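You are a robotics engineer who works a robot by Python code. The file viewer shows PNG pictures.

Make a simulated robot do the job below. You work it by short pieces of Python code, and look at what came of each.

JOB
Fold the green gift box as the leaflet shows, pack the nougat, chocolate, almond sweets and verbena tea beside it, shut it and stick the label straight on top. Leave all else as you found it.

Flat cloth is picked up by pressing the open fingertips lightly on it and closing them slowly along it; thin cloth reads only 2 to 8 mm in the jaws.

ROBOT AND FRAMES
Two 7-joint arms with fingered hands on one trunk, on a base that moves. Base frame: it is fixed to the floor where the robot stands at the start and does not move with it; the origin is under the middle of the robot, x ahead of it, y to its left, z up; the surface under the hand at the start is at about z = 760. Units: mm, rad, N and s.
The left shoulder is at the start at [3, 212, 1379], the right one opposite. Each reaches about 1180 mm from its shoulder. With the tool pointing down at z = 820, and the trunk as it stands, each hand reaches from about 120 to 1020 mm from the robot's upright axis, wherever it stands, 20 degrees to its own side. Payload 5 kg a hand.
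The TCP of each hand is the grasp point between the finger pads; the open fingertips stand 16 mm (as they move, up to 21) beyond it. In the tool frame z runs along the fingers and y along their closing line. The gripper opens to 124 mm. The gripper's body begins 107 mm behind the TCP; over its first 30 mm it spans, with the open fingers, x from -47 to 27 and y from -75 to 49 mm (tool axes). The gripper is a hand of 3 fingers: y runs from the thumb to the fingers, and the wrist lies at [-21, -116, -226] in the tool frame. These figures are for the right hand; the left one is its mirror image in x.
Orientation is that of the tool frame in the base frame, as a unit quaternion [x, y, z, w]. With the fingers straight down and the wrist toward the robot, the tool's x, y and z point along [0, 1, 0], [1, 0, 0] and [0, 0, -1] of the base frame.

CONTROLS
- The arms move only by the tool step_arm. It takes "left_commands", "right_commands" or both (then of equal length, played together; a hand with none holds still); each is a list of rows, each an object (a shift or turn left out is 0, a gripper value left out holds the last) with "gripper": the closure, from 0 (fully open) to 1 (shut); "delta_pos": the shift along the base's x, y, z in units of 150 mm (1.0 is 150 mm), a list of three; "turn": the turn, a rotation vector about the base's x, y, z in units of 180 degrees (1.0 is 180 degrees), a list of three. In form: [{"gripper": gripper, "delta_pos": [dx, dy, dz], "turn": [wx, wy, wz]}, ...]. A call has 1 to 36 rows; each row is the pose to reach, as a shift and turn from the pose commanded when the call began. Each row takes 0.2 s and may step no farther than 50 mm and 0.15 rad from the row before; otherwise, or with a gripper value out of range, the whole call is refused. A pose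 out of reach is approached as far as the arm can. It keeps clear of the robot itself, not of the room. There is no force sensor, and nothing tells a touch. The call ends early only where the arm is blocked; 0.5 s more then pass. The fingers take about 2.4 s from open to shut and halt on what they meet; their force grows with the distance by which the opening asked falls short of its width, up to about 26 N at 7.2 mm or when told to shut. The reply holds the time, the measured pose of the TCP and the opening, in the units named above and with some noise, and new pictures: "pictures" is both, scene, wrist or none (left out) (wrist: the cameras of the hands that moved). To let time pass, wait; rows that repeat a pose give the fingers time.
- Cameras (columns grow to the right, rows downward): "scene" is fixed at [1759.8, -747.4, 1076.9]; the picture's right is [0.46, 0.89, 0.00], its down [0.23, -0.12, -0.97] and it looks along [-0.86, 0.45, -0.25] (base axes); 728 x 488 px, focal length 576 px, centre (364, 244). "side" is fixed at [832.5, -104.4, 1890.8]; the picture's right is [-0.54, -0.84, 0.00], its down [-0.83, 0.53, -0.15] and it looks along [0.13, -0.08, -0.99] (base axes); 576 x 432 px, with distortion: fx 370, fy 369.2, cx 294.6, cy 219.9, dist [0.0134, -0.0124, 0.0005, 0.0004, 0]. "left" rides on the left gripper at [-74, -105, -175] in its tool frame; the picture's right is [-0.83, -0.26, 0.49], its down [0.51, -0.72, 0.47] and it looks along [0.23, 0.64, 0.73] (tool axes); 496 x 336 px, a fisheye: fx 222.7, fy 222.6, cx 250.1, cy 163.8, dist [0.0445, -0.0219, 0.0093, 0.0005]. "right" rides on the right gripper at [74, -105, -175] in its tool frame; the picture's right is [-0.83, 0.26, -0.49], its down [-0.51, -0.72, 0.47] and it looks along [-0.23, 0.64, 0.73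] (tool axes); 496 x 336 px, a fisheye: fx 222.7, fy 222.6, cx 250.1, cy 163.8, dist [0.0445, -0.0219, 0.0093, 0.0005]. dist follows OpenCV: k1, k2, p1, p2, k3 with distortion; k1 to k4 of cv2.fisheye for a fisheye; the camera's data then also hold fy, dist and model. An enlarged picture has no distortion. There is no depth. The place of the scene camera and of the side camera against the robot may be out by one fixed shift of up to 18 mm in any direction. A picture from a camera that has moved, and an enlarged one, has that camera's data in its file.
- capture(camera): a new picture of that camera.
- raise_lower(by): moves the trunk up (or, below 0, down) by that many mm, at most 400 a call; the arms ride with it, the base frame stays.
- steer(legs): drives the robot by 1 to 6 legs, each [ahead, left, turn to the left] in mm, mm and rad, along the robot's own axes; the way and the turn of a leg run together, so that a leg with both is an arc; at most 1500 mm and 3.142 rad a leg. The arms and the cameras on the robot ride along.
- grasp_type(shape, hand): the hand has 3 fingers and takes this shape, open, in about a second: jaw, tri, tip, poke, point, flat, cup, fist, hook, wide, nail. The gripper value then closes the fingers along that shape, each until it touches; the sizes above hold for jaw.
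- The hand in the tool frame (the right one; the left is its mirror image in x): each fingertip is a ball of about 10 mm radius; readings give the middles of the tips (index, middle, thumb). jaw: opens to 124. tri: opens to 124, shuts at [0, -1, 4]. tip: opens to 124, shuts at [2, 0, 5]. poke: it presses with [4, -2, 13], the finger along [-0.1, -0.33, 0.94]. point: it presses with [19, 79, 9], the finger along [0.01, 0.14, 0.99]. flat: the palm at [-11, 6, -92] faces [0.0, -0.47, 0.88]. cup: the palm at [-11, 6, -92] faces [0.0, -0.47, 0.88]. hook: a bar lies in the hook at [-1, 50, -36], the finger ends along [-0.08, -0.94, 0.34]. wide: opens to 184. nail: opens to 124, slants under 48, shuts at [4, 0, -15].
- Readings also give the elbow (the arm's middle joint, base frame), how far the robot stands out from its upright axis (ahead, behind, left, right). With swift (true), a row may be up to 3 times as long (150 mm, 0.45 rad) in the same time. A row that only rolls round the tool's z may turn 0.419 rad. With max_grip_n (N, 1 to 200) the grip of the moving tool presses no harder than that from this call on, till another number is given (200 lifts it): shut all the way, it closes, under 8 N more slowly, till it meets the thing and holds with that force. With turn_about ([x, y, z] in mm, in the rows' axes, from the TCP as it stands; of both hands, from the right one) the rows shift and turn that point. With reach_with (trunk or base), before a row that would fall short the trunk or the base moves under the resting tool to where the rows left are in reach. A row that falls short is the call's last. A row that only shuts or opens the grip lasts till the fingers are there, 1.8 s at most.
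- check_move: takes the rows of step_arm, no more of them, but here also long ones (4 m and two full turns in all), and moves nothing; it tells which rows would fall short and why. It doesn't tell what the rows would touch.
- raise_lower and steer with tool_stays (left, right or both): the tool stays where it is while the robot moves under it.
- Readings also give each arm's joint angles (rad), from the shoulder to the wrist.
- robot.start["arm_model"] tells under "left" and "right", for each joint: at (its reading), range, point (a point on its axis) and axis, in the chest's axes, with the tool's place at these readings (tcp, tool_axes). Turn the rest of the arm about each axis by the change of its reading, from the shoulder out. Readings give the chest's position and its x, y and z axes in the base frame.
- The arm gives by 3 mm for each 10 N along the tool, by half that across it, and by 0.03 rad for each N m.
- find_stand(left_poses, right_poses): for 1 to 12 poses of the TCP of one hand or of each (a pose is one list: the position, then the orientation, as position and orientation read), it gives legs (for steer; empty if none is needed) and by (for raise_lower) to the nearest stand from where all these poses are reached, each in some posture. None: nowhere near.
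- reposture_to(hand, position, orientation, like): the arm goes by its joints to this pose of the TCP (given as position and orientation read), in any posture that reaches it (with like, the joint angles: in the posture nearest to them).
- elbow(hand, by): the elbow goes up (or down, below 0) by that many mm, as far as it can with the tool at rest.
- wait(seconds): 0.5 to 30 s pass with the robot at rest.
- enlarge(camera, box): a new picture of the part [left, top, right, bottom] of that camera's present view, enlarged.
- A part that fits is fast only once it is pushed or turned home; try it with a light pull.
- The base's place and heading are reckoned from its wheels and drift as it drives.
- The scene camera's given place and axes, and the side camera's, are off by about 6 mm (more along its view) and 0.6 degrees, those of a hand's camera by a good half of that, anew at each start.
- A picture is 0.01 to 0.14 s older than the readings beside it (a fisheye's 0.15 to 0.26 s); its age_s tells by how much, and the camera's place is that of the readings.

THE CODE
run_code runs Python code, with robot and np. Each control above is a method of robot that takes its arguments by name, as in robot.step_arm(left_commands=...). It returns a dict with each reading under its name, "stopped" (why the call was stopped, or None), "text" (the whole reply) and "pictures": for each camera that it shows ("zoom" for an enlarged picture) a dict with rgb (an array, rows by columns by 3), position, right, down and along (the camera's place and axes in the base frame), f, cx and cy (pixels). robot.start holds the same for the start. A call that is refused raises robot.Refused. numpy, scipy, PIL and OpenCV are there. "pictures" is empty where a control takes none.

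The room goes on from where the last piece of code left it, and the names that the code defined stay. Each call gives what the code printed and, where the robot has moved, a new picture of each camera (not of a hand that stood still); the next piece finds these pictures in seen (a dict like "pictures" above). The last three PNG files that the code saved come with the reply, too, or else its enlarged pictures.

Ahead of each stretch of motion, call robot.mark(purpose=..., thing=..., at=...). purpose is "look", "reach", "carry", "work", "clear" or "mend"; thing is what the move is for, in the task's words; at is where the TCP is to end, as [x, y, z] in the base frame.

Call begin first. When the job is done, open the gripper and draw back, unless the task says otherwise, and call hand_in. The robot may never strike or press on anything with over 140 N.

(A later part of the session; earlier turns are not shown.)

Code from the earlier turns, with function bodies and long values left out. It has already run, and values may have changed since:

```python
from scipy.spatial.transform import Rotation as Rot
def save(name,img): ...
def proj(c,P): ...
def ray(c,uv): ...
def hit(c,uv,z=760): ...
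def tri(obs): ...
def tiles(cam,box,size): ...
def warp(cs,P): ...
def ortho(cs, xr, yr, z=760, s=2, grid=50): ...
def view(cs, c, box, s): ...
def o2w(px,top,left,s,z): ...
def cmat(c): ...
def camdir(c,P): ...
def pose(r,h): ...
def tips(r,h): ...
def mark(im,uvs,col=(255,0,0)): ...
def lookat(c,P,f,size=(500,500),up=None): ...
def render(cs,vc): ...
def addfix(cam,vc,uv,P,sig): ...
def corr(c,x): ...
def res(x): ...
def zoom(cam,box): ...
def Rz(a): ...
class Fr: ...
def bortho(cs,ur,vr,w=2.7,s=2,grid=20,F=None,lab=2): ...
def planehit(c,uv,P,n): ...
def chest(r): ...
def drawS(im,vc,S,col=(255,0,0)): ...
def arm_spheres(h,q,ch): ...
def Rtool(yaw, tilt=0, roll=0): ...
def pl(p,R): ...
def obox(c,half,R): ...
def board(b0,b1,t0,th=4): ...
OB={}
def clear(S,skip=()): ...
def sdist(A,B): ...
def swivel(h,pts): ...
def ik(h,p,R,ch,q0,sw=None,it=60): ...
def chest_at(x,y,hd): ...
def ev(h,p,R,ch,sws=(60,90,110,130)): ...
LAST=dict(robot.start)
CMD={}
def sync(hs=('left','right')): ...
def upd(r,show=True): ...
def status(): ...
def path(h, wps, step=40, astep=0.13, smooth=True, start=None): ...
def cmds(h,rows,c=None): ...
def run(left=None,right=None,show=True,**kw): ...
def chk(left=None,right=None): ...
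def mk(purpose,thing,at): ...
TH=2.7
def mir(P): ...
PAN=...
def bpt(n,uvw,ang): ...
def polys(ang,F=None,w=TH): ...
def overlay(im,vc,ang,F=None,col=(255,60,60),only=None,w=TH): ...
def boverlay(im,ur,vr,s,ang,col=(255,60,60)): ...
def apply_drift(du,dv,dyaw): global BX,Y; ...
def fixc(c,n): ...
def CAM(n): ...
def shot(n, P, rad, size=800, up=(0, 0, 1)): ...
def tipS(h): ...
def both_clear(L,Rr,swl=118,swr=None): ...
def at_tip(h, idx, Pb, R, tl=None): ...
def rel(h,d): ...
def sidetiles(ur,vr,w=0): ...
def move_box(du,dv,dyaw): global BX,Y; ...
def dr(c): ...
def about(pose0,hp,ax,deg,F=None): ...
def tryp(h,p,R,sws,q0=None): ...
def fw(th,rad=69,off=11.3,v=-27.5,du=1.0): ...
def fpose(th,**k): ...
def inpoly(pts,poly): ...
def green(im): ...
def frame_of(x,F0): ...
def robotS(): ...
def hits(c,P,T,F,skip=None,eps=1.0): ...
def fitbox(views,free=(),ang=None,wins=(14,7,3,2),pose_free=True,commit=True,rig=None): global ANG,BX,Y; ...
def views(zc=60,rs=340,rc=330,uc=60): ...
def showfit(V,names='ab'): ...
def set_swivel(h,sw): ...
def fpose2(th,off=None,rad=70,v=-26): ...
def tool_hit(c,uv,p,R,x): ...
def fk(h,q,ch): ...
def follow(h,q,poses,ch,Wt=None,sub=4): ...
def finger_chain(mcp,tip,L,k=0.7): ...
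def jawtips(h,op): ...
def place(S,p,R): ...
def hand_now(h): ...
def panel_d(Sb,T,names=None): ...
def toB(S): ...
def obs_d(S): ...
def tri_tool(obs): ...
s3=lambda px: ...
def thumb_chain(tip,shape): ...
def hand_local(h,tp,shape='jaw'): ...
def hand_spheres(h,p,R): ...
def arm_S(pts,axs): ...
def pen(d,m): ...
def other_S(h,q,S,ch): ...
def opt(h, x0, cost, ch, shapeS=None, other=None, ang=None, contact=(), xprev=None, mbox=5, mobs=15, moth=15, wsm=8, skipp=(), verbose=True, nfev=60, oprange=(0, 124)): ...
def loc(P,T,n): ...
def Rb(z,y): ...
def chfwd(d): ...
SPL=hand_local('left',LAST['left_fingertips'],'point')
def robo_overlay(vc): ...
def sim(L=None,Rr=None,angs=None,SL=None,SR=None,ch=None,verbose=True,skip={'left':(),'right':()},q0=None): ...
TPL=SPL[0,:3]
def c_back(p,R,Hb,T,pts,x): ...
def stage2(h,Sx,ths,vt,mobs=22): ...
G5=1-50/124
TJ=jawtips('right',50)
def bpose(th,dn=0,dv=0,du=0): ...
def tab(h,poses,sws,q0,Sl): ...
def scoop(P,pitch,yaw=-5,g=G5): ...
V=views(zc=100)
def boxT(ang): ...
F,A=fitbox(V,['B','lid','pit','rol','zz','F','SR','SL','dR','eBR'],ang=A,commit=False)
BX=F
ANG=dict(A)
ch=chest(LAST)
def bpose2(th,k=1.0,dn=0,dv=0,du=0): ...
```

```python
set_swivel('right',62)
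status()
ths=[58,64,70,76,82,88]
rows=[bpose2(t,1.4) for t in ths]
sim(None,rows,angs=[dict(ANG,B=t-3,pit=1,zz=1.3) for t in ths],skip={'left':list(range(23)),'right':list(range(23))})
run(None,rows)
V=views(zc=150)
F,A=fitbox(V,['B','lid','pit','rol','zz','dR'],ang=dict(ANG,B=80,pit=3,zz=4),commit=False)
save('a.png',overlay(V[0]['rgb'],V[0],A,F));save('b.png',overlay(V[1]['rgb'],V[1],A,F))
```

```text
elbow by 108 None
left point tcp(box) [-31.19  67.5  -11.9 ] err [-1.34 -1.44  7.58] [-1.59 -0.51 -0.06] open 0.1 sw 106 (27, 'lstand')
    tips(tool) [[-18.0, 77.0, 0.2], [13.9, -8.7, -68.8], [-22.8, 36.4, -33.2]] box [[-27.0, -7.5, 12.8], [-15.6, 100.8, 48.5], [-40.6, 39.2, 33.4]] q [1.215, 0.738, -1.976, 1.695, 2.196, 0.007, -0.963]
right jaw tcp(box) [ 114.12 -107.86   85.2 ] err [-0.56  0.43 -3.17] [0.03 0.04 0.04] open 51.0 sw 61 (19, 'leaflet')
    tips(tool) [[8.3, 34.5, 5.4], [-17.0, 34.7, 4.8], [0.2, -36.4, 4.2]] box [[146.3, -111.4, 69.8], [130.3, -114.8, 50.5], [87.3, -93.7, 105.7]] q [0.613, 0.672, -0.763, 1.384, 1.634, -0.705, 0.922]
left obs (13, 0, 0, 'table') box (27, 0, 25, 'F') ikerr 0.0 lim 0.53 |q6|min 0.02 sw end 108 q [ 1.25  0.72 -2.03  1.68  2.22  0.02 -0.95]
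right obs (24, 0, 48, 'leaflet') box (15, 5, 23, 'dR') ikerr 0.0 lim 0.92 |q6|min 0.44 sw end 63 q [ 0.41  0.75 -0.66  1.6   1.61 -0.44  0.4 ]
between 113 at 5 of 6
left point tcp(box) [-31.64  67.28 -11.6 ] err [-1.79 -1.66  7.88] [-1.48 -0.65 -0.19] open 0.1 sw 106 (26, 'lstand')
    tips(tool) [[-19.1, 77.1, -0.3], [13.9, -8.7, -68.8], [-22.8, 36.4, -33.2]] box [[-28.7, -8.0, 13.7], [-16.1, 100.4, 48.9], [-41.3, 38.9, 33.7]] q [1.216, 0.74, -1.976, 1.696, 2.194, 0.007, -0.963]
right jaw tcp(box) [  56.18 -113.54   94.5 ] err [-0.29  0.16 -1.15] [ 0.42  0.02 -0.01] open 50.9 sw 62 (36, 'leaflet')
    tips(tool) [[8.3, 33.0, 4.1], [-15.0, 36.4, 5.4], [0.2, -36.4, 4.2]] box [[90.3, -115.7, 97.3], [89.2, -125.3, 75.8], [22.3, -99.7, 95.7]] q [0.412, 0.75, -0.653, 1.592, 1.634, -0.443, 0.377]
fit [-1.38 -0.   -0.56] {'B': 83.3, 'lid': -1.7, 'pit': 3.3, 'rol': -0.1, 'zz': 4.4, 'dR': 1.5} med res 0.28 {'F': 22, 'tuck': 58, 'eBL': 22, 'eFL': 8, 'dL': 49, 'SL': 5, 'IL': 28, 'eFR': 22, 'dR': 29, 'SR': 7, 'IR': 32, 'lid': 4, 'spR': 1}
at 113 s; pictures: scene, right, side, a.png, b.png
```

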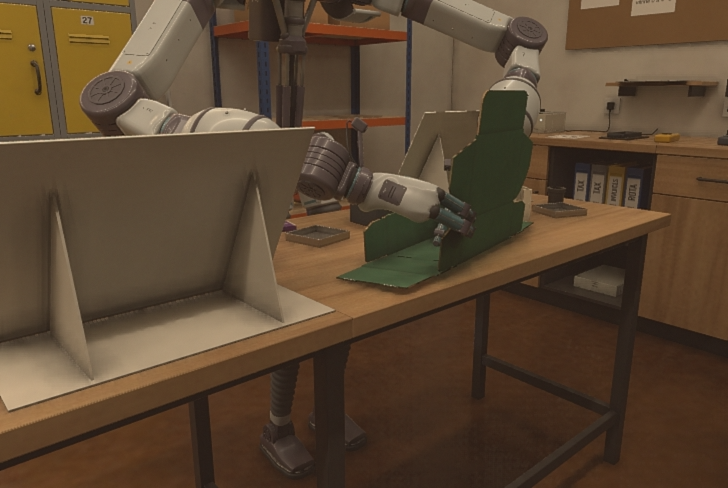

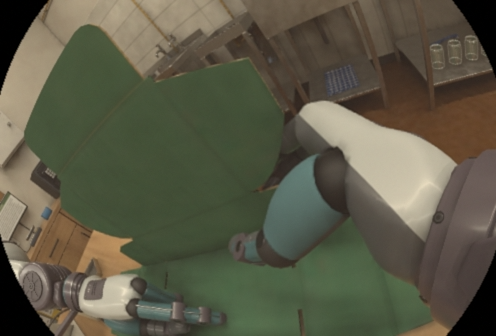

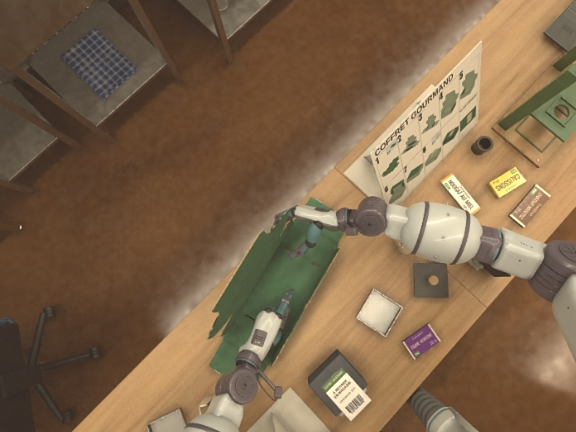

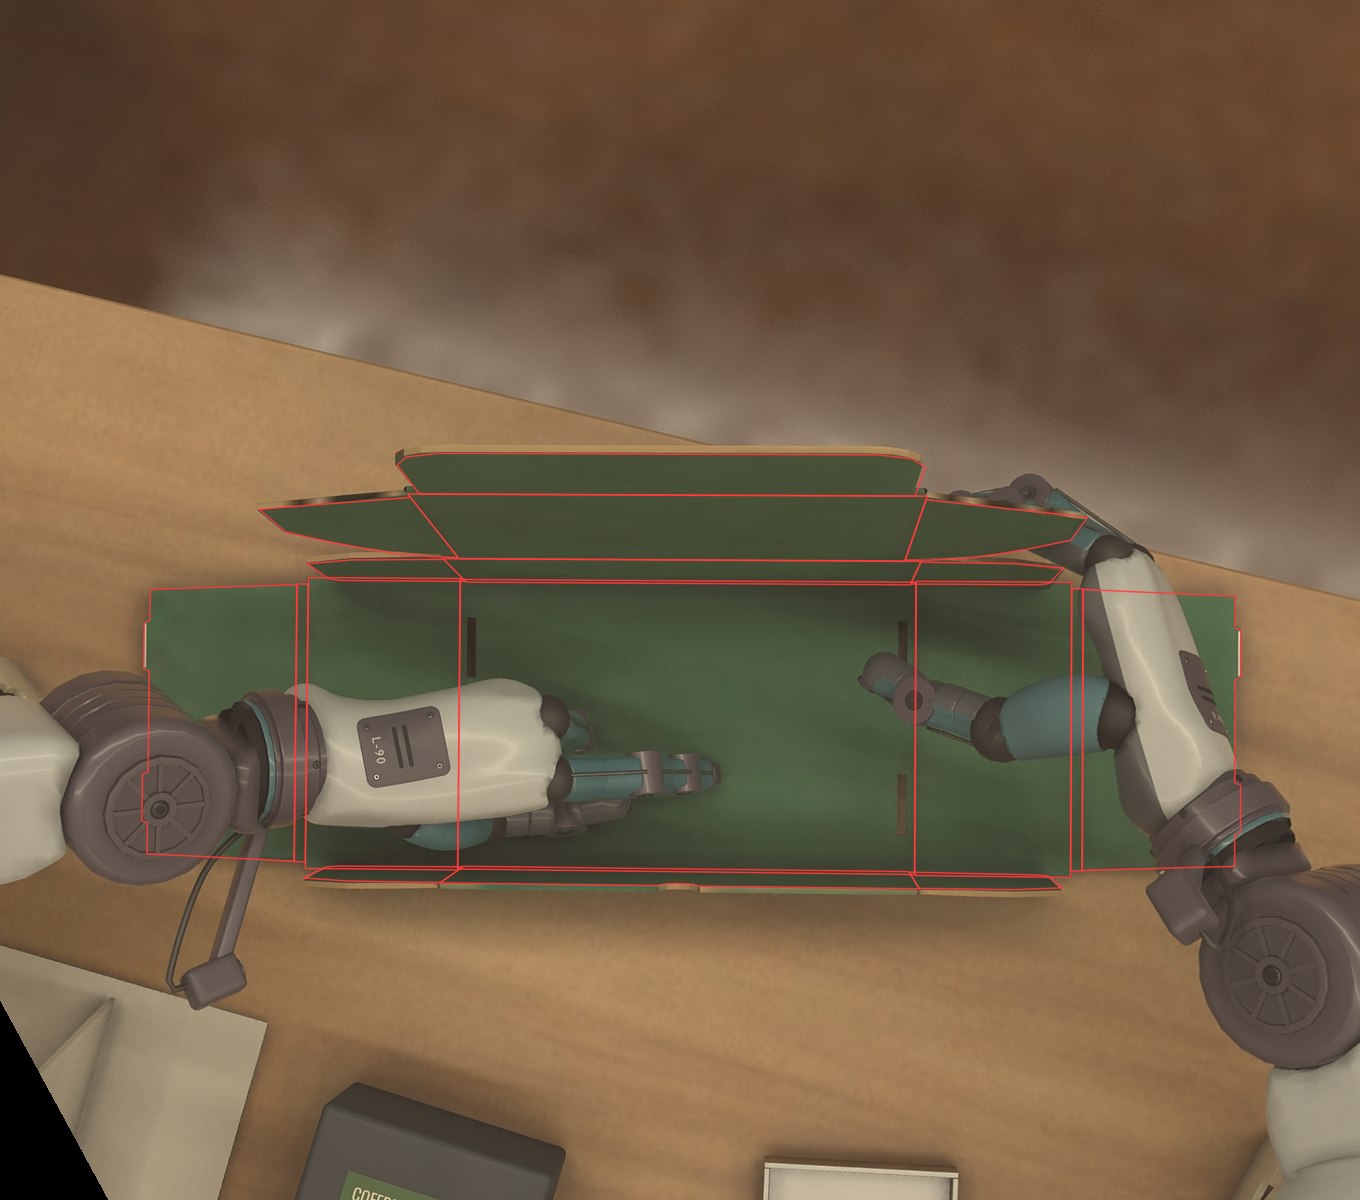

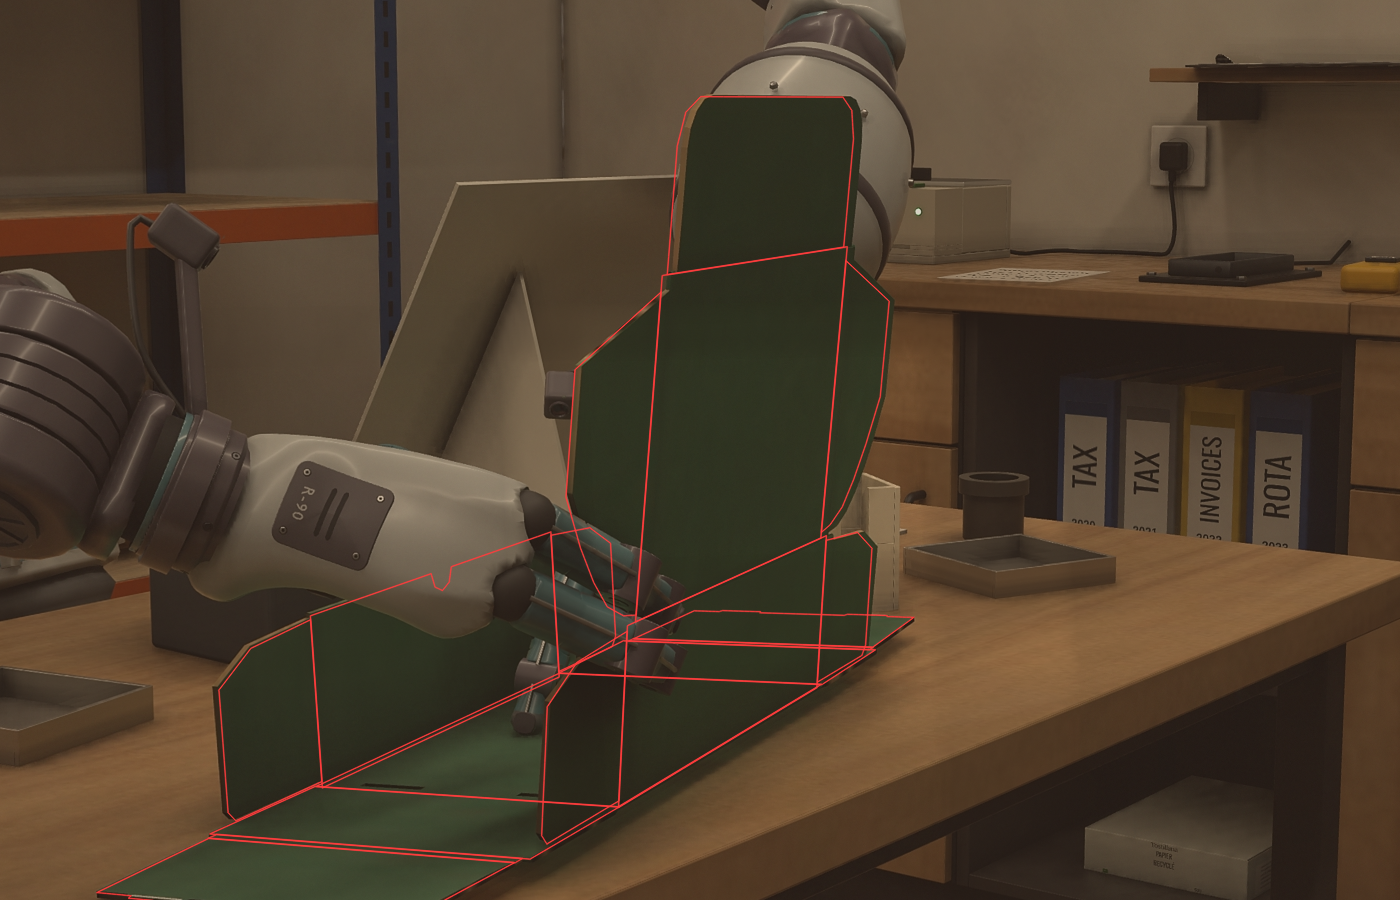

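```python
BX=F;Y=np.degrees(BX.yaw);ANG=dict(A)
print(TPL,TJ,len(SPL))
print(np.c_[np.arange(len(SPL)),SPL].round(0).astype(int).tolist())
ch=chest(LAST)
tipL=BX.b(tips(LAST,'left'))[0]
xL=np.r_[LAST['left_joint angles'],0.5]
RL0=pose(LAST,'left')[1]
solL={}
for th in (105,112,118,124,130):
    an=dict(ANG,B=th,pit=0,zz=0,lid=0)
    def cost(p,R,Hb,T,pts,x):
        t=BX.b(p+R@TPL)
        return np.r_[(t-[-28,-8,13])*5,Rot.from_matrix(R@RL0.T).as_rotvec()*5]
    xL,p,R,Hb=opt('left',xL,cost,ch,shapeS=SPL,ang=an,contact=[(i,-3) for i in range(4)],mbox=6,mobs=12,wsm=2,oprange=(50,50))
    solL[th]=(xL,p,R)
    print(th,'rot',np.degrees(Rot.from_matrix(R@RL0.T).as_rotvec())@BX.R,'tip',BX.b(p+R@TPL),'z',R[:,2]@BX.R,'y',R[:,1]@BX.R)
```

```text
[-18.9  77.2  -0.2] [[  8.   34.5   4.5]
 [-16.   35.    5. ]
 [  0.  -35.    3. ]] 36
[[0, -19, 77, 0, 10], [1, -19, 77, -10, 10], [2, -18, 76, -20, 12], [3, -18, 72, -35, 10], [4, -17, 68, -50, 13], [5, -17, 57, -66, 12], [6, -16, 47, -82, 12], [7, -15, 36, -98, 14], [8, 14, -9, -69, 10], [9, 14, -8, -59, 10], [10, 14, -6, -49, 12], [11, 14, 11, -44, 10], [12, 14, 28, -38, 13], [13, 15, 32, -58, 12], [14, 15, 37, -78, 12], [15, 15, 41, -98, 14], [16, -23, 36, -33, 10], [17, -22, 24, -35, 10], [18, -22, 12, -36, 13], [19, -20, -4, -48, 12], [20, -19, -20, -60, 14], [21, -17, -27, -85, 19], [22, -15, -33, -106, 19], [23, -10, 20, -103, 20], [24, 12, 20, -103, 20], [25, -7, -8, -116, 20], [26, 16, -8, -116, 20], [27, -2, -34, -131, 21], [28, 21, -34, -131, 21], [29, 8, -58, -147, 21], [30, 30, -58, -147, 21], [31, 21, -72, -166, 38], [32, -75, -114, -186, 20], [33, -55, -102, -179, 8], [34, -35, -91, -173, 8], [35, -18, -81, -169, 10]]
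   q [ 1.4   0.65 -2.28  1.7   1.74  0.29 -0.63  0.5 ] sw 120 | box 6 s22 eFL | obs 3 s0 table | oth 1000 wrist [-39. 254. 157.]
105 rot [ -1.31 -14.17  -6.02] tip [-27.99  -8.    13.26] z [ 0.14 -0.34 -0.93] y [ 0.11 -0.93  0.36]
   q [ 1.45  0.61 -2.36  1.7   1.73  0.3  -0.4   0.5 ] sw 124 | box 6 s21 F | obs 3 s0 table | oth 1000 wrist [-35. 252. 161.]
112 rot [-0.87 -5.31 -2.07] tip [-28.    -8.    13.26] z [ 0.01 -0.33 -0.94] y [ 0.22 -0.92  0.32]
   q [ 1.44  0.58 -2.42  1.65  1.52  0.44 -0.09  0.5 ] sw 129 | box 5 s18 base | obs 4 s0 table | oth 1000 wrist [-33. 266. 135.]
118 rot [-6.57 -1.21  0.12] tip [-27.85  -7.85  13.63] z [-0.04 -0.42 -0.9 ] y [ 0.28 -0.87  0.4 ]
   q [ 1.23  0.71 -2.09  1.63  1.18  0.28  0.05  0.5 ] sw 112 | box 7 s31 dL | obs 18 s51 lcup | oth 1000 wrist [-37. 271. 124.]
124 rot [-9.07 -2.28  0.28] tip [-27.96  -7.46  14.56] z [-0.02 -0.46 -0.89] y [ 0.27 -0.86  0.44]
   q [ 1.28  0.68 -2.2   1.65  1.48  0.41 -0.33  0.5 ] sw 117 | box 2 s31 dL | obs 13 s51 lcup | oth 1000 wrist [-52. 272. 118.]
130 rot [ -9.81 -10.57  -0.44] tip [-27.9   -7.61  14.84] z [ 0.1  -0.47 -0.87] y [ 0.21 -0.85  0.48]
at 113 s; pictures: none, as the robot has not moved
```

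```python
xR=np.r_[LAST['right_joint angles'],0.5]
RR0=pose(LAST,'right')[1];Rprev=RR0;solR={}
oth=other_S('left',solL[124][0][:7],SPL,ch)
for th in (92,100,108,116,123,130,136):
    an=dict(ANG,B=th,pit=0,zz=0,lid=0,dR=0)
    def cost(p,R,Hb,T,pts,x):
        Rb_,t_=T['B'];l=(Hb[:,:3]-t_)@Rb_
        return np.r_[(l[0]-[170,-114,-10.3])*[.5,1,5],max(0,l[8,2]+10.)*3,Rot.from_matrix(R@Rprev.T).as_rotvec()*15]
    xR,p,R,Hb=opt('right',xR,cost,ch,other=oth,ang=an,contact=[(i,-1) for i in (0,1,2,8,9,10)]+[(i,2) for i in (3,4,5,6,11,12,13,14)],mbox=4,mobs=14,wsm=6,oprange=(30,124))
    solR[th]=(xR,p,R);Rprev=R;T=boxT(an)['B'];l=(Hb[:,:3]-T[1])@T[0]
    print(th,'rot',np.degrees(Rot.from_matrix(R@RR0.T).as_rotvec())@BX.R,'idx',l[0].round(),'mid',l[8].round(),'idx pad',l[2].round(),'thumb(box)',Hb[16,:3].round(),'z',R[:,2]@BX.R,'y',R[:,1]@BX.R)
```

```text
q [ 0.36  0.67 -0.55  1.5   1.94 -0.51 -0.09  0.37] sw 57 | box 2 s6 dR | obs 22 s47 rcup | oth 114 wrist [-103. -302.  156.]
92 rot [ 0.85 -8.06  3.81] idx [ 169. -115.  -11.] mid [ 147. -125.   -9.] idx pad [ 177. -131.  -19.] thumb(box) [  30. -108.   84.] z [ 0.21  0.89 -0.42] y [ 0.98 -0.2   0.05]
   q [ 0.42  0.78 -0.75  1.5   2.41 -0.42 -0.53  0.47] sw 69 | box 10 s23 dR | obs 22 s48 rcup | oth 106 wrist [-119. -308.  143.]
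100 rot [ -0.59 -13.38   6.09] idx [ 170. -117.  -11.] mid [ 148. -127.   -9.] idx pad [ 178. -133.  -19.] thumb(box) [   8. -111.   78.] z [ 0.21  0.88 -0.42] y [ 0.98 -0.16  0.15]
   q [ 0.45  0.84 -0.84  1.51  2.69 -0.42 -0.87  0.55] sw 75 | box 9 s23 dR | obs 22 s48 rcup | oth 104 wrist [-133. -316.  136.]
108 rot [ -3.74 -18.53   8.74] idx [ 173. -120.  -11.] mid [ 152. -131.   -9.] idx pad [ 181. -135.  -20.] thumb(box) [ -11. -117.   72.] z [ 0.22  0.87 -0.45] y [ 0.96 -0.11  0.25]
   q [ 0.43  0.86 -0.83  1.53  2.7  -0.45 -0.93  0.54] sw 76 | box 9 s23 dR | obs 21 s50 leaflet | oth 108 wrist [-143. -324.  140.]
116 rot [ -5.87 -20.67  10.99] idx [ 180. -122.  -11.] mid [ 159. -134.   -8.] idx pad [ 188. -137.  -22.] thumb(box) [ -26. -123.   72.] z [ 0.21  0.86 -0.47] y [ 0.96 -0.07  0.29]
   q [ 0.42  0.87 -0.81  1.54  2.67 -0.46 -1.05  0.5 ] sw 77 | box 8 s23 dR | obs 20 s50 leaflet | oth 111 wrist [-148. -328.  141.]
123 rot [-12.03 -25.11  14.37] idx [ 179. -123.  -11.] mid [ 160. -137.   -8.] idx pad [ 187. -136.  -24.] thumb(box) [ -31. -130.   62.] z [ 0.21  0.81 -0.55] y [0.93 0.01 0.37]
   q [ 0.43  0.86 -0.82  1.53  2.67 -0.47 -1.24  0.31] sw 76 | box 9 s25 dR | obs 20 s50 rcup | oth 109 wrist [-143. -323.  138.]
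130 rot [-19.75 -31.75  17.82] idx [ 172. -118.  -11.] mid [ 154. -134.   -9.] idx pad [ 181. -128.  -25.] thumb(box) [ -16. -130.   54.] z [ 0.25  0.75 -0.62] y [0.87 0.1  0.48]
   q [ 0.52  0.91 -0.95  1.55  2.69 -0.45 -1.34  0.37] sw 82 | box 10 s25 dR | obs 22 s50 leaflet | oth 110 wrist [-141. -324.  150.]
136 rot [-25.72 -33.29  23.53] idx [ 171. -115.  -10.] mid [ 154. -131.  -10.] idx pad [ 179. -123.  -27.] thumb(box) [ -27. -134.   44.] z [ 0.22  0.68 -0.7 ] y [0.84 0.22 0.49]
at 113 s; pictures: none, as the robot has not moved
```

```python
def Rrv(d): return Rot.from_rotvec(BX.R@np.radians(np.array(d,float))).as_matrix()
cR=[a.copy() if hasattr(a,'copy') else a for a in CMD['right']];cL=[a.copy() if hasattr(a,'copy') else a for a in CMD['left']]
T0=boxT({'B':88})['B'];l0=(BX.b(cR[0]+cR[1]@TJ[0])-T0[1])@T0[0];print('now in sheet(88)',l0)
def bp3(th,dn=0):
    rv=[np.interp(th,[88,108,120,134],v) for v in([0,-6,-14,-25],[0,-15,-24,-31],[0,7,12,20])]
    R=Rrv(rv)@cR[1];T=boxT({'B':th})['B'];l=np.array([np.interp(th,[88,134],[l0[0],171]),np.interp(th,[88,134],[l0[1],-115]),np.interp(th,[88,100],[l0[2],-10.3])+dn])
    return [BX.w(T[0]@l+T[1])-R@TJ[0],R,G5]
tipc=cL[0]+cL[1]@TPL
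def hl(s,rv=(-9,-4,0)):
    R=Rrv(np.array(rv)*s)@cL[1];return [tipc-R@TPL,R,0.0]
ths=[94,100,106,112,118,124,129,133]
ss=[.25,.5,.75,1,1,1,1,1]
for rv in((-9,-4,0),(-10,0,0),(-10,-8,0)):
  for i in (5,6,8):
    sim([hl(s,rv) for s in ss[:i]],[bp3(t) for t in ths[:i]],angs=[dict(ANG,B=t,pit=0,zz=0,lid=0) for t in ths],skip={'left':list(range(23)),'right':list(range(5))+list(range(8,12))})
```

```text
now in sheet(88) [ 174.09 -115.08  -12.81]
left obs (-49, 3, 43, 'lstand') box (17, 3, 27, 'eFL') ikerr 0.0 lim 0.68 |q6|min 0.03 sw end 84 q [ 0.77  0.77 -1.42  1.62  2.16 -0.19 -1.26]
right obs (8, 4, 47, 'rcup') box (-4, 0, 6, 'dR') ikerr 0.0 lim 0.91 |q6|min 0.45 sw end 51 q [ 0.2   0.62 -0.36  1.58  1.92 -0.6  -0.52]
between 104 at 3 of 5
left obs (-49, 3, 43, 'lstand') box (9, 5, 31, 'dL') ikerr 0.0 lim 0.68 |q6|min 0.03 sw end 84 q [ 0.77  0.77 -1.42  1.62  2.16 -0.19 -1.26]
right obs (7, 5, 47, 'rcup') box (-4, 0, 6, 'dR') ikerr 0.0 lim 0.91 |q6|min 0.45 sw end 51 q [ 0.19  0.62 -0.34  1.58  1.92 -0.63 -0.64]
between 104 at 3 of 6
left obs (-49, 3, 43, 'lstand') box (-6, 7, 31, 'dL') ikerr 0.0 lim 0.68 |q6|min 0.03 sw end 84 q [ 0.77  0.77 -1.42  1.62  2.16 -0.19 -1.26]
right obs (7, 5, 47, 'rcup') box (-4, 0, 6, 'dR') ikerr 0.0 lim 0.91 |q6|min 0.45 sw end 51 q [ 0.18  0.63 -0.33  1.59  1.89 -0.67 -0.78]
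between 104 at 3 of 8
left obs (-51, 3, 43, 'lstand') box (20, 4, 31, 'dL') ikerr 0.0 lim 0.63 |q6|min 0.05 sw end 83 q [ 0.76  0.76 -1.4   1.59  2.23 -0.25 -1.28]
right obs (8, 4, 47, 'rcup') box (-4, 0, 6, 'dR') ikerr 0.0 lim 0.91 |q6|min 0.45 sw end 51 q [ 0.2   0.62 -0.36  1.58  1.92 -0.6  -0.52]
between 104 at 4 of 5
left obs (-51, 3, 43, 'lstand') box (10, 5, 31, 'dL') ikerr 0.0 lim 0.63 |q6|min 0.05 sw end 83 q [ 0.76  0.76 -1.4   1.59  2.23 -0.25 -1.28]
right obs (7, 5, 47, 'rcup') box (-4, 0, 6, 'dR') ikerr 0.0 lim 0.91 |q6|min 0.45 sw end 51 q [ 0.19  0.62 -0.34  1.58  1.92 -0.63 -0.64]
between 104 at 4 of 6
left obs (-51, 3, 43, 'lstand') box (-5, 7, 24, 'lid') ikerr 0.0 lim 0.63 |q6|min 0.05 sw end 83 q [ 0.76  0.76 -1.4   1.59  2.23 -0.25 -1.28]
right obs (7, 5, 47, 'rcup') box (-4, 0, 6, 'dR') ikerr 0.0 lim 0.91 |q6|min 0.45 sw end 51 q [ 0.18  0.63 -0.33  1.59  1.89 -0.67 -0.78]
between 104 at 4 of 8
left obs (-51, 2, 43, 'lstand') box (12, 3, 27, 'eFL') ikerr 0.0 lim 0.68 |q6|min 0.01 sw end 80 q [ 0.69  0.76 -1.33  1.63  2.12 -0.18 -1.32]
right obs (8, 4, 47, 'rcup') box (-4, 0, 6, 'dR') ikerr 0.0 lim 0.91 |q6|min 0.45 sw end 51 q [ 0.2   0.62 -0.36  1.58  1.92 -0.6  -0.52]
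between 104 at 4 of 5
left obs (-51, 2, 43, 'lstand') box (12, 3, 27, 'eFL') ikerr 0.0 lim 0.68 |q6|min 0.01 sw end 80 q [ 0.69  0.76 -1.33  1.63  2.12 -0.18 -1.32]
right obs (7, 5, 47, 'rcup') box (-4, 0, 6, 'dR') ikerr 0.0 lim 0.91 |q6|min 0.45 sw end 51 q [ 0.19  0.62 -0.34  1.58  1.92 -0.63 -0.64]
between 104 at 4 of 6
left obs (-51, 2, 43, 'lstand') box (-2, 7, 31, 'dL') ikerr 0.0 lim 0.68 |q6|min 0.01 sw end 80 q [ 0.69  0.76 -1.33  1.63  2.12 -0.18 -1.32]
right obs (7, 5, 47, 'rcup') box (-4, 0, 6, 'dR') ikerr 0.0 lim 0.91 |q6|min 0.45 sw end 51 q [ 0.18  0.63 -0.33  1.59  1.89 -0.67 -0.78]
between 104 at 4 of 8
at 113 s; pictures: none, as the robot has not moved
```

```python
import io,contextlib
pL,RLm=pose(LAST,'left');pR,RRm=pose(LAST,'right')
def simq(*a,**k):
    f=io.StringIO()
    with contextlib.redirect_stdout(f): r=sim(*a,**k)
    return f.getvalue().split('\n'),r
angs=[dict(ANG,B=t,pit=0,zz=0,lid=0) for t in ths]
skp={'left':list(range(23)),'right':list(range(5))+list(range(8,12))}
for sw in (120,130,140):
    q,e=ik('left',cL[0],cL[1],ch,LAST['left_joint angles'],sw)
    print('sw',sw,q,'elbow dz',fk('left',q,ch)[2][3][2]-LAST['left_elbow'][2])
    for rv in((-9,-4,0),(-9,-4,-5),(-9,-4,5),(-6,-4,0)):
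        o,_=simq([hl(s,rv) for s in ss[:7]],[bp3(t) for t in ths[:7]],angs=angs,skip=skp,q0={'left':q});print('  ',rv,o[0])
for sw in (75,85,95):
    q,e=ik('right',cR[0],cR[1],ch,LAST['right_joint angles'],sw)
    o,_=simq(None,[bp3(t) for t in [88]+ths],angs=angs[:1]+angs,skip={'left':list(range(23)),'right':list(range(7))+list(range(8,12))},q0={'right':q});print(sw,q,o[1])
```

```text
sw 120 [ 1.41  0.64 -2.27  1.68  1.71  0.17 -0.31] elbow dz 52.32795705480635
   (-9, -4, 0) left obs (14, 0, 0, 'table') box (0, 6, 31, 'dL') ikerr 0.0 lim 0.28 |q6|min 0.22 sw end 122 q [ 1.35  0.63 -2.29  1.62  1.43  0.39 -0.11]
   (-9, -4, -5) left obs (14, 0, 0, 'table') box (-4, 6, 28, 'dL') ikerr 0.0 lim 0.17 |q6|min 0.22 sw end 128 q [ 1.41  0.57 -2.39  1.57  1.27  0.45  0.08]
   (-9, -4, 5) left obs (14, 0, 0, 'table') box (3, 3, 31, 'eFL') ikerr 0.0 lim 0.30 |q6|min 0.23 sw end 119 q [ 1.3   0.66 -2.24  1.67  1.68  0.39 -0.35]
   (-6, -4, 0) left obs (14, 0, 0, 'table') box (-11, 6, 31, 'dL') ikerr 0.0 lim 0.30 |q6|min 0.20 sw end 120 q [ 1.36  0.65 -2.27  1.65  1.53  0.31 -0.22]
sw 130 [ 1.52  0.55 -2.46  1.68  1.74  0.31 -0.22] elbow dz 85.39340971873662
   (-9, -4, 0) left obs (14, 0, 0, 'table') box (0, 6, 31, 'dL') ikerr 0.0 lim 0.12 |q6|min 0.35 sw end 130 q [ 1.43  0.56 -2.44  1.62  1.55  0.5  -0.13]
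   (-9, -4, -5) left obs (14, 0, 0, 'table') box (-4, 6, 28, 'dL') ikerr 0.0 lim 0.06 |q6|min 0.35 sw end 135 q [ 1.47  0.51 -2.5   1.57  1.38  0.53  0.04]
   (-9, -4, 5) left obs (14, 0, 0, 'table') box (3, 3, 31, 'eFL') ikerr 0.0 lim 0.12 |q6|min 0.36 sw end 128 q [ 1.41  0.58 -2.41  1.67  1.75  0.51 -0.31]
   (-6, -4, 0) left obs (14, 0, 0, 'table') box (-11, 6, 31, 'dL') ikerr 0.0 lim 0.12 |q6|min 0.34 sw end 130 q [ 1.46  0.56 -2.44  1.65  1.63  0.44 -0.21]
sw 140 [ 1.6   0.44 -2.55  1.69  1.78  0.44 -0.15] elbow dz 116.84199420710138
   (-9, -4, 0) left obs (14, 0, 0, 'table') box (0, 6, 31, 'dL') ikerr 4.1 lim 0.00 |q6|min 0.45 sw end 137 q [ 1.49  0.5  -2.55  1.62  1.62  0.58 -0.13]
   (-9, -4, -5) left obs (14, 0, 0, 'table') box (-4, 6, 28, 'dL') ikerr 5.3 lim 0.00 |q6|min 0.44 sw end 139 q [ 1.5   0.48 -2.57  1.57  1.44  0.58  0.02]
   (-9, -4, 5) left obs (14, 0, 0, 'table') box (3, 3, 31, 'eFL') ikerr 3.6 lim 0.00 |q6|min 0.46 sw end 135 q [ 1.47  0.51 -2.53  1.67  1.8   0.61 -0.28]
   (-6, -4, 0) left obs (14, 0, 0, 'table') box (-11, 6, 31, 'dL') ikerr 4.6 lim 0.00 |q6|min 0.44 sw end 137 q [ 1.52  0.5  -2.56  1.65  1.7   0.53 -0.19]
75 [ 0.57  0.86 -0.92  1.6   1.82 -0.28  0.33] right obs (13, 6, 47, 'rcup') box (-4, 5, 23, 'dR') ikerr 0.0 lim 0.81 |q6|min 0.28 sw end 57 q [ 0.21  0.69 -0.43  1.59  2.   -0.6  -0.83]
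85 [ 0.73  0.92 -1.18  1.6   2.16 -0.17  0.1 ] right obs (20, 6, 48, 'rcup') box (-4, 5, 23, 'dR') ikerr 0.0 lim 0.63 |q6|min 0.17 sw end 64 q [ 0.27  0.76 -0.55  1.59  2.15 -0.52 -0.91]
95 [ 0.91  0.95 -1.44  1.59  2.84 -0.1  -0.66] right obs (18, 6, 50, 'rcup') box (-4, 5, 23, 'dR') ikerr 0.6 lim 0.00 |q6|min 0.10 sw end 79 q [ 0.44  0.9  -0.86  1.59  2.61 -0.39 -1.23]
at 113 s; pictures: none, as the robot has not moved
```

```python
set_swivel('left',120);set_swivel('right',85);status()
rvL=(-9,-4,2)
Lr=[hl(s,rvL) for s in ss];Rr_=[bp3(t) for t in ths]
o,_=simq(Lr,Rr_,angs=angs,skip={'left':list(range(23)),'right':list(range(7))+list(range(8,12))});print('\n'.join(o))
```

```text
elbow by 55 None
elbow by 90 None
left point tcp(box) [-31.22  68.15 -14.1 ] err [-2.09 -0.51  5.38] [-1.23 -0.54  0.04] open 0.0 sw 121 (53, 'lstand')
    tips(tool) [[-18.5, 77.2, -0.3], [13.9, -8.7, -68.8], [-22.8, 36.4, -33.2]] box [[-26.6, -7.1, 10.8], [-16.0, 101.2, 46.5], [-40.3, 39.4, 31.1]] q [1.433, 0.632, -2.302, 1.698, 1.716, 0.218, -0.307]
right jaw tcp(box) [  58.23 -113.19   94.9 ] err [-0.74 -0.06 -0.75] [ 0.39 -0.05  0.13] open 51.1 sw 84 (42, 'leaflet')
    tips(tool) [[8.2, 35.2, 4.4], [-15.0, 34.0, 4.1], [0.2, -36.4, 4.2]] box [[94.5, -115.3, 97.3], [88.8, -125.1, 77.0], [24.1, -99.8, 96.1]] q [0.716, 0.913, -1.155, 1.595, 2.166, -0.176, 0.089]
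left obs (14, 0, 0, 'table') box (-5, 7, 31, 'dL') ikerr 0.0 lim 0.27 |q6|min 0.24 sw end 121 q [ 1.34  0.64 -2.28  1.64  1.55  0.39 -0.22]
right obs (19, 5, 48, 'rcup') box (-4, 4, 23, 'dR') ikerr 0.0 lim 0.64 |q6|min 0.22 sw end 64 q [ 0.27  0.77 -0.54  1.59  2.15 -0.52 -0.91]
between 104 at 3 of 8
at 116 s; pictures: scene, side
```

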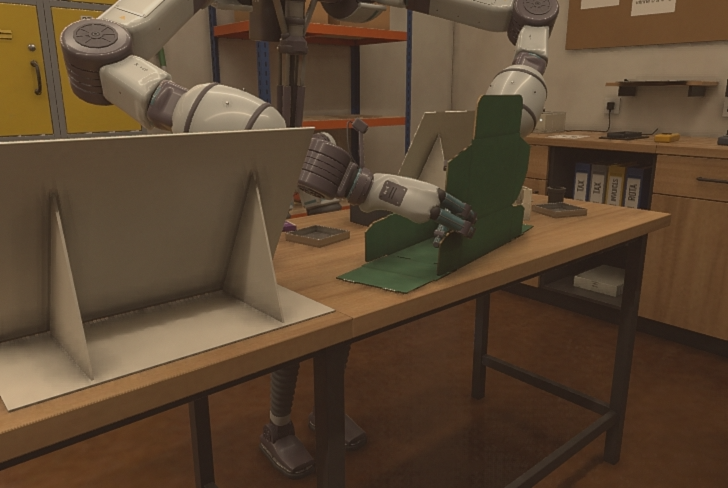

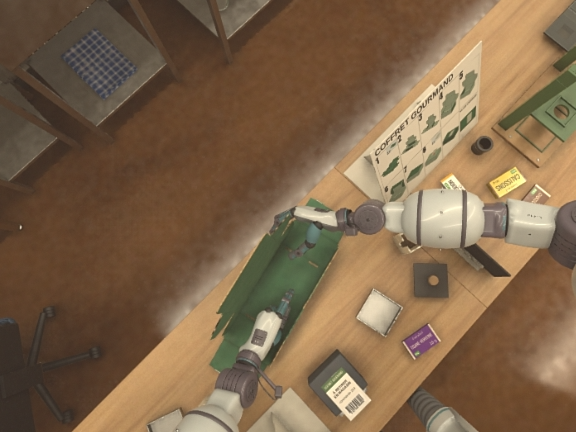

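```python
V=views(zc=150)
F,A=fitbox(V,['B','lid','pit','rol','zz','dR'],ang=dict(ANG,B=85,pit=1,zz=1),commit=False)
mk('work','back wall of the gift box',Rr_[-1][0])
run(Lr[:5],Rr_[:5])
V=views(zc=120,uc=0)
F,A=fitbox(V,['B','lid','pit','rol','zz','dR'],ang=dict(A,B=116,pit=1,zz=1),commit=False)
save('a.png',overlay(V[0]['rgb'],V[0],A,F));save('b.png',overlay(V[1]['rgb'],V[1],A,F))
```

```text
fit [-0.24  0.34 -0.11] {'B': 87.7, 'lid': -1.1, 'pit': 0.2, 'rol': -0.0, 'zz': -0.0, 'dR': 4.0} med res 0.30 {'base': 3, 'F': 20, 'tuck': 73, 'eBL': 21, 'eFL': 3, 'dL': 48, 'SL': 6, 'IL': 27, 'eFR': 27, 'dR': 33, 'SR': 14, 'IR': 29, 'lid': 3, 'spR': 1}
left point tcp(box) [-28.37  64.92 -23.3 ] err [1.3  1.02 8.09] [-0.75 -0.18 -0.22] open 119.2 sw 117 (17, 'lcup')
    tips(tool) [[-17.7, 75.2, 0.1], [13.9, -8.7, -68.8], [-24.0, 38.4, -35.5]] box [[-23.2, -3.9, 11.4], [-18.0, 107.1, 32.5], [-40.2, 41.9, 28.1]] q [1.293, 0.679, -2.199, 1.651, 1.473, 0.346, -0.194]
right jaw tcp(box) [  11.51 -122.16   76.1 ] err [ 0.48 -0.43  0.5 ] [0.03 0.06 0.38] open 51.5 sw 64 (20, 'rcup')
    tips(tool) [[8.9, 34.8, 4.8], [-14.2, 35.7, 5.4], [0.2, -36.4, 4.2]] box [[43.2, -114.5, 91.8], [49.8, -128.1, 74.4], [-21.8, -117.1, 61.6]] q [0.291, 0.763, -0.583, 1.574, 2.222, -0.459, -0.691]
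fit [-1.51 -0.3  -2.17] {'B': 114.7, 'lid': -1.1, 'pit': 0.4, 'rol': -0.2, 'zz': -0.5, 'dR': -0.4} med res 0.47 {'base': 66, 'F': 24, 'B': 65, 'eBL': 33, 'SL': 18, 'IL': 27, 'SR': 12, 'IR': 61, 'lid': 4, 'tuck': 46, 'dL': 30, 'eBR': 9, 'dR': 12}
at 118 s; pictures: scene, right, left, side, a.png, b.png
```

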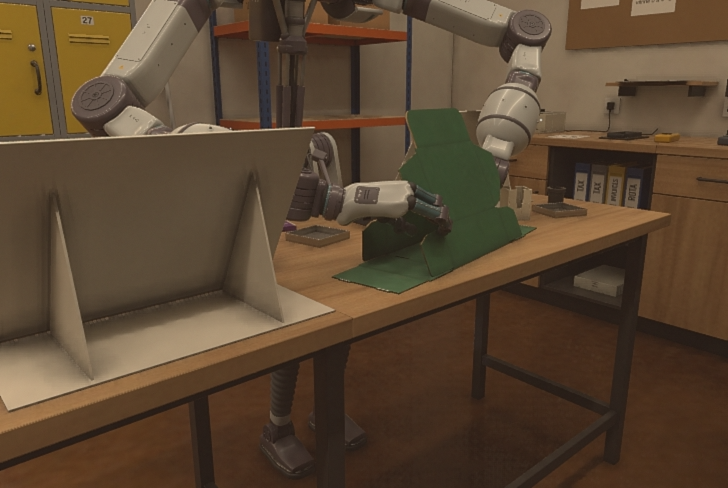

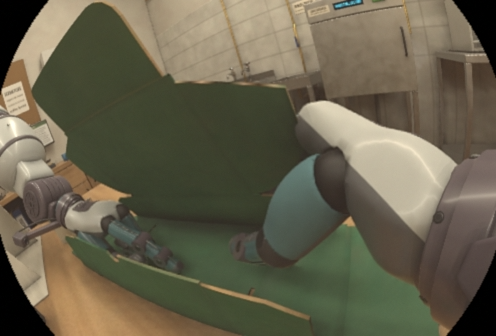

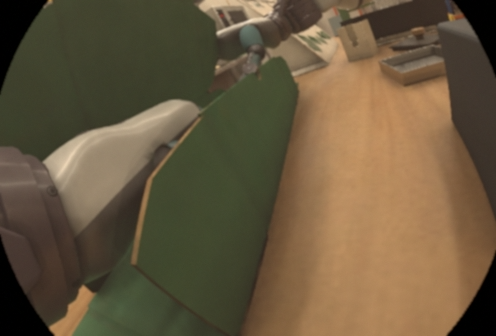

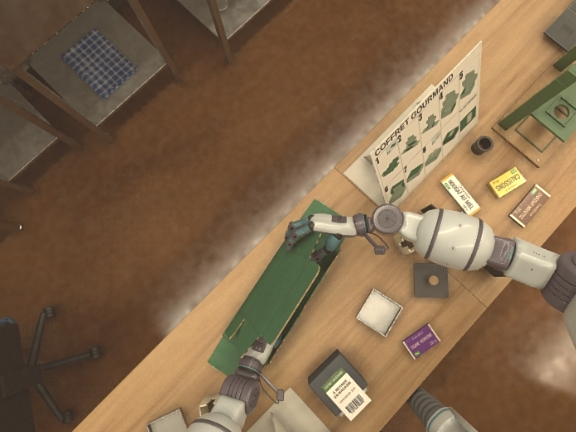

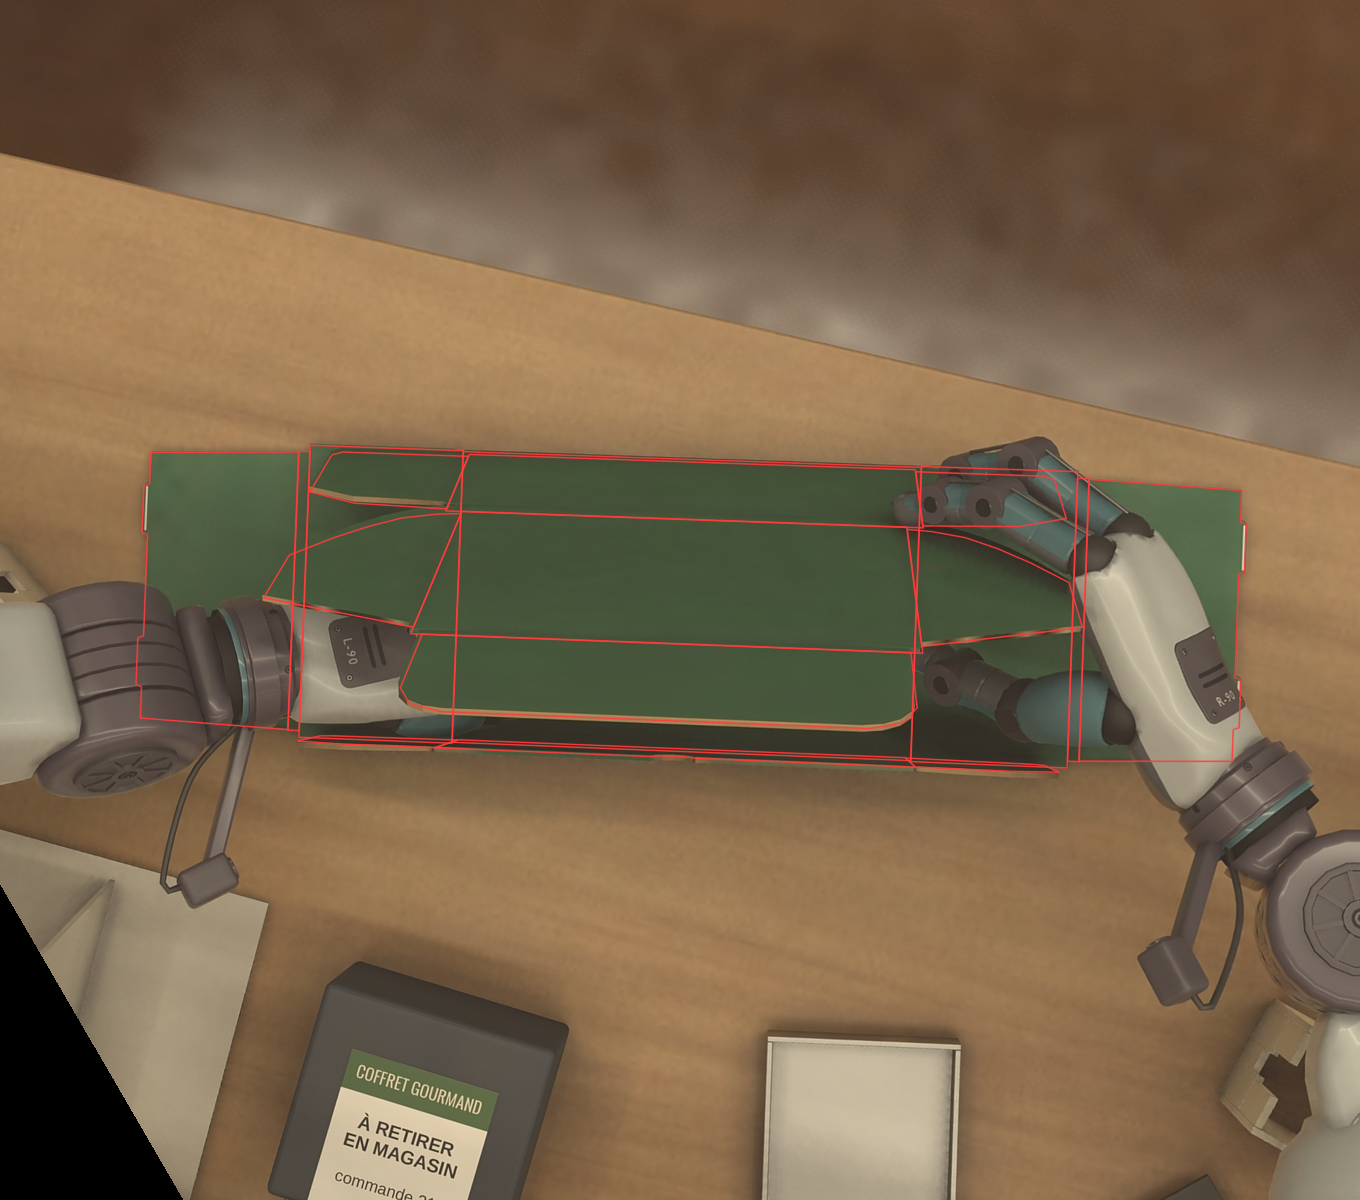

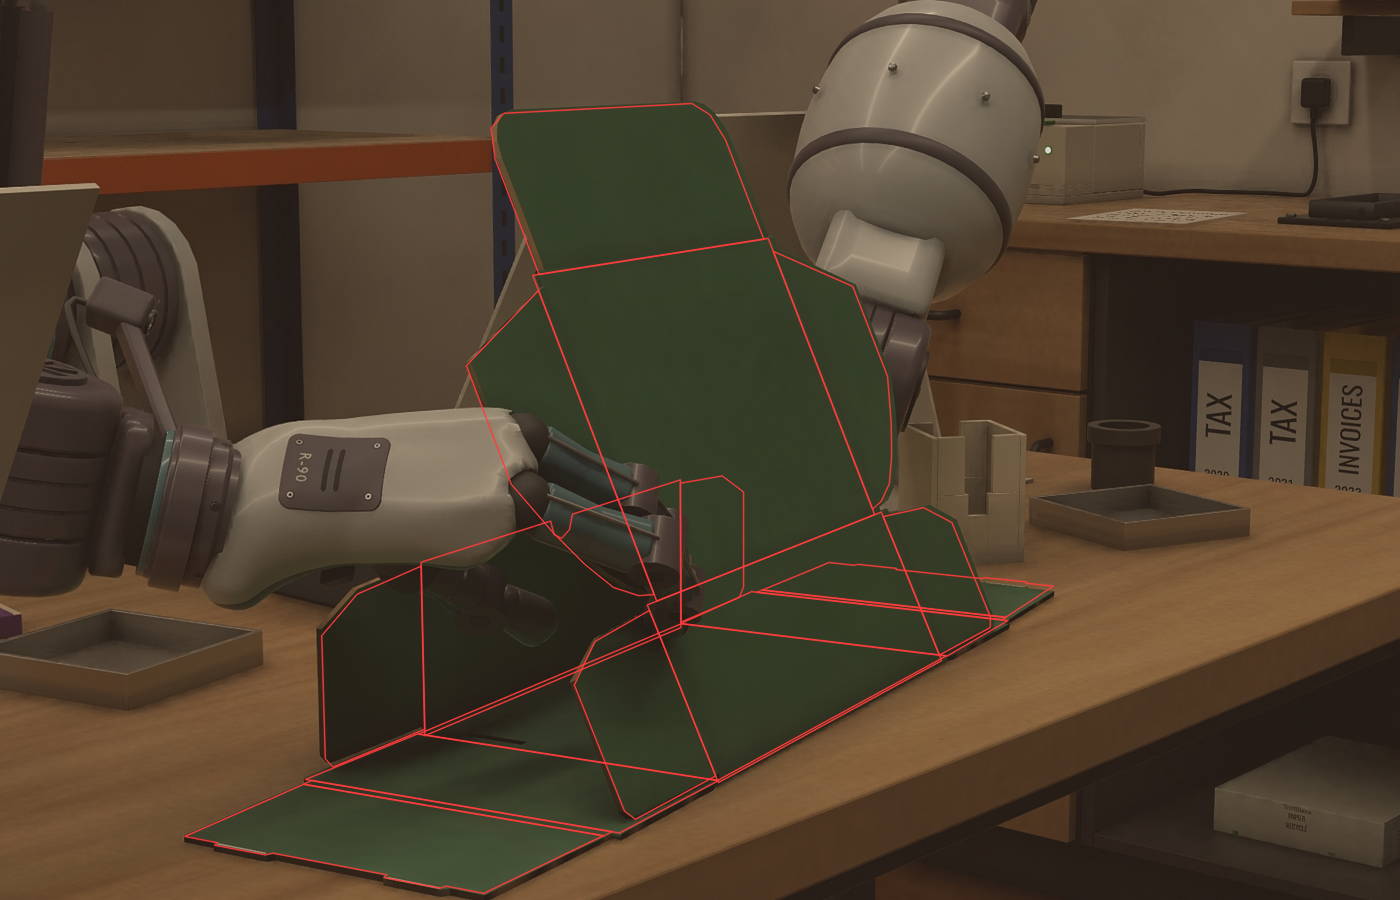

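```python
BX=F;Y=np.degrees(BX.yaw);ANG=dict(A,pit=0,rol=0,zz=0,dR=0)
for th in (124,129,133,137):
    o,_=simq([CMD['left']],[bp3(th)],angs=[dict(ANG,B=th,lid=-1)],skip={'left':list(range(3)),'right':list(range(5))+list(range(8,12))});print(th,'\n'.join(o[:2]))
    S=place(hand_local('right',jawtips('right',50)),*bp3(th)[:2]);pd=panel_d(toB(S),boxT(dict(ANG,B=th,lid=-1)),['F','eFR','dR','eBR','SR']);print({k:(round(v.min()),int(v.argmin())) for k,v in pd.items()})
    S=hand_now('left');pd=panel_d(toB(S),boxT(dict(ANG,B=th,lid=-1)),['B','lid','dL','eBL']);print({k:(round(v.min()),int(v.argmin())) for k,v in pd.items()})
v=shot('right',BX.w([-20,60,60]),160,size=(1000,700));save('a.png',v['rgb'])
v=shot('side',BX.w([-230,-300,80]),160,size=(800,800));save('b.png',v['rgb'])
```

```text
124 left obs (12, 0, 0, 'table') box (-6, 0, 10, 'base') ikerr 0.0 lim 0.37 |q6|min 0.34 sw end 117 q [ 1.28  0.67 -2.19  1.64  1.49  0.34 -0.21]
right obs (20, 0, 50, 'rcup') box (-2, 0, 23, 'dR') ikerr 0.0 lim 0.68 |q6|min 0.46 sw end 66 q [ 0.27  0.78 -0.57  1.61  2.18 -0.46 -0.76]
{'F': (27, 18), 'eFR': (10, 20), 'dR': (-2, 23), 'eBR': (-2, 8), 'SR': (42, 16)}
{'B': (22, 15), 'lid': (8, 15), 'dL': (13, 31), 'eBL': (31, 24)}
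129 left obs (12, 0, 0, 'table') box (-6, 0, 10, 'base') ikerr 0.0 lim 0.37 |q6|min 0.34 sw end 117 q [ 1.28  0.67 -2.19  1.64  1.49  0.34 -0.21]
right obs (21, 0, 50, 'rcup') box (4, 0, 25, 'dR') ikerr 0.0 lim 0.71 |q6|min 0.48 sw end 66 q [ 0.26  0.79 -0.57  1.61  2.15 -0.48 -0.83]
{'F': (26, 18), 'eFR': (4, 20), 'dR': (0, 0), 'eBR': (-1, 8), 'SR': (35, 16)}
{'B': (18, 14), 'lid': (-1, 15), 'dL': (2, 31), 'eBL': (27, 24)}
133 left obs (12, 0, 0, 'table') box (-6, 0, 10, 'base') ikerr 0.0 lim 0.37 |q6|min 0.34 sw end 117 q [ 1.28  0.67 -2.19  1.64  1.49  0.34 -0.21]
right obs (22, 0, 50, 'rcup') box (0, 0, 20, 'eFR') ikerr 0.0 lim 0.73 |q6|min 0.49 sw end 66 q [ 0.26  0.79 -0.56  1.62  2.13 -0.49 -0.88]
{'F': (27, 18), 'eFR': (0, 20), 'dR': (0, 0), 'eBR': (-1, 8), 'SR': (30, 16)}
{'B': (13, 14), 'lid': (-9, 15), 'dL': (-6, 31), 'eBL': (24, 24)}
137 left obs (12, 0, 0, 'table') box (-11, 0, 15, 'lid') ikerr 0.0 lim 0.37 |q6|min 0.34 sw end 117 q [ 1.28  0.67 -2.19  1.64  1.49  0.34 -0.21]
right obs (18, 0, 50, 'rcup') box (-6, 0, 20, 'eFR') ikerr 0.0 lim 0.73 |q6|min 0.49 sw end 66 q [ 0.25  0.79 -0.56  1.62  2.13 -0.49 -0.9 ]
{'F': (25, 18), 'eFR': (-6, 20), 'dR': (0, 0), 'eBR': (-2, 8), 'SR': (26, 16)}
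{'B': (9, 14), 'lid': (-14, 15), 'dL': (-12, 31), 'eBL': (23, 26)}
at 118 s; pictures: a.png, b.png
```

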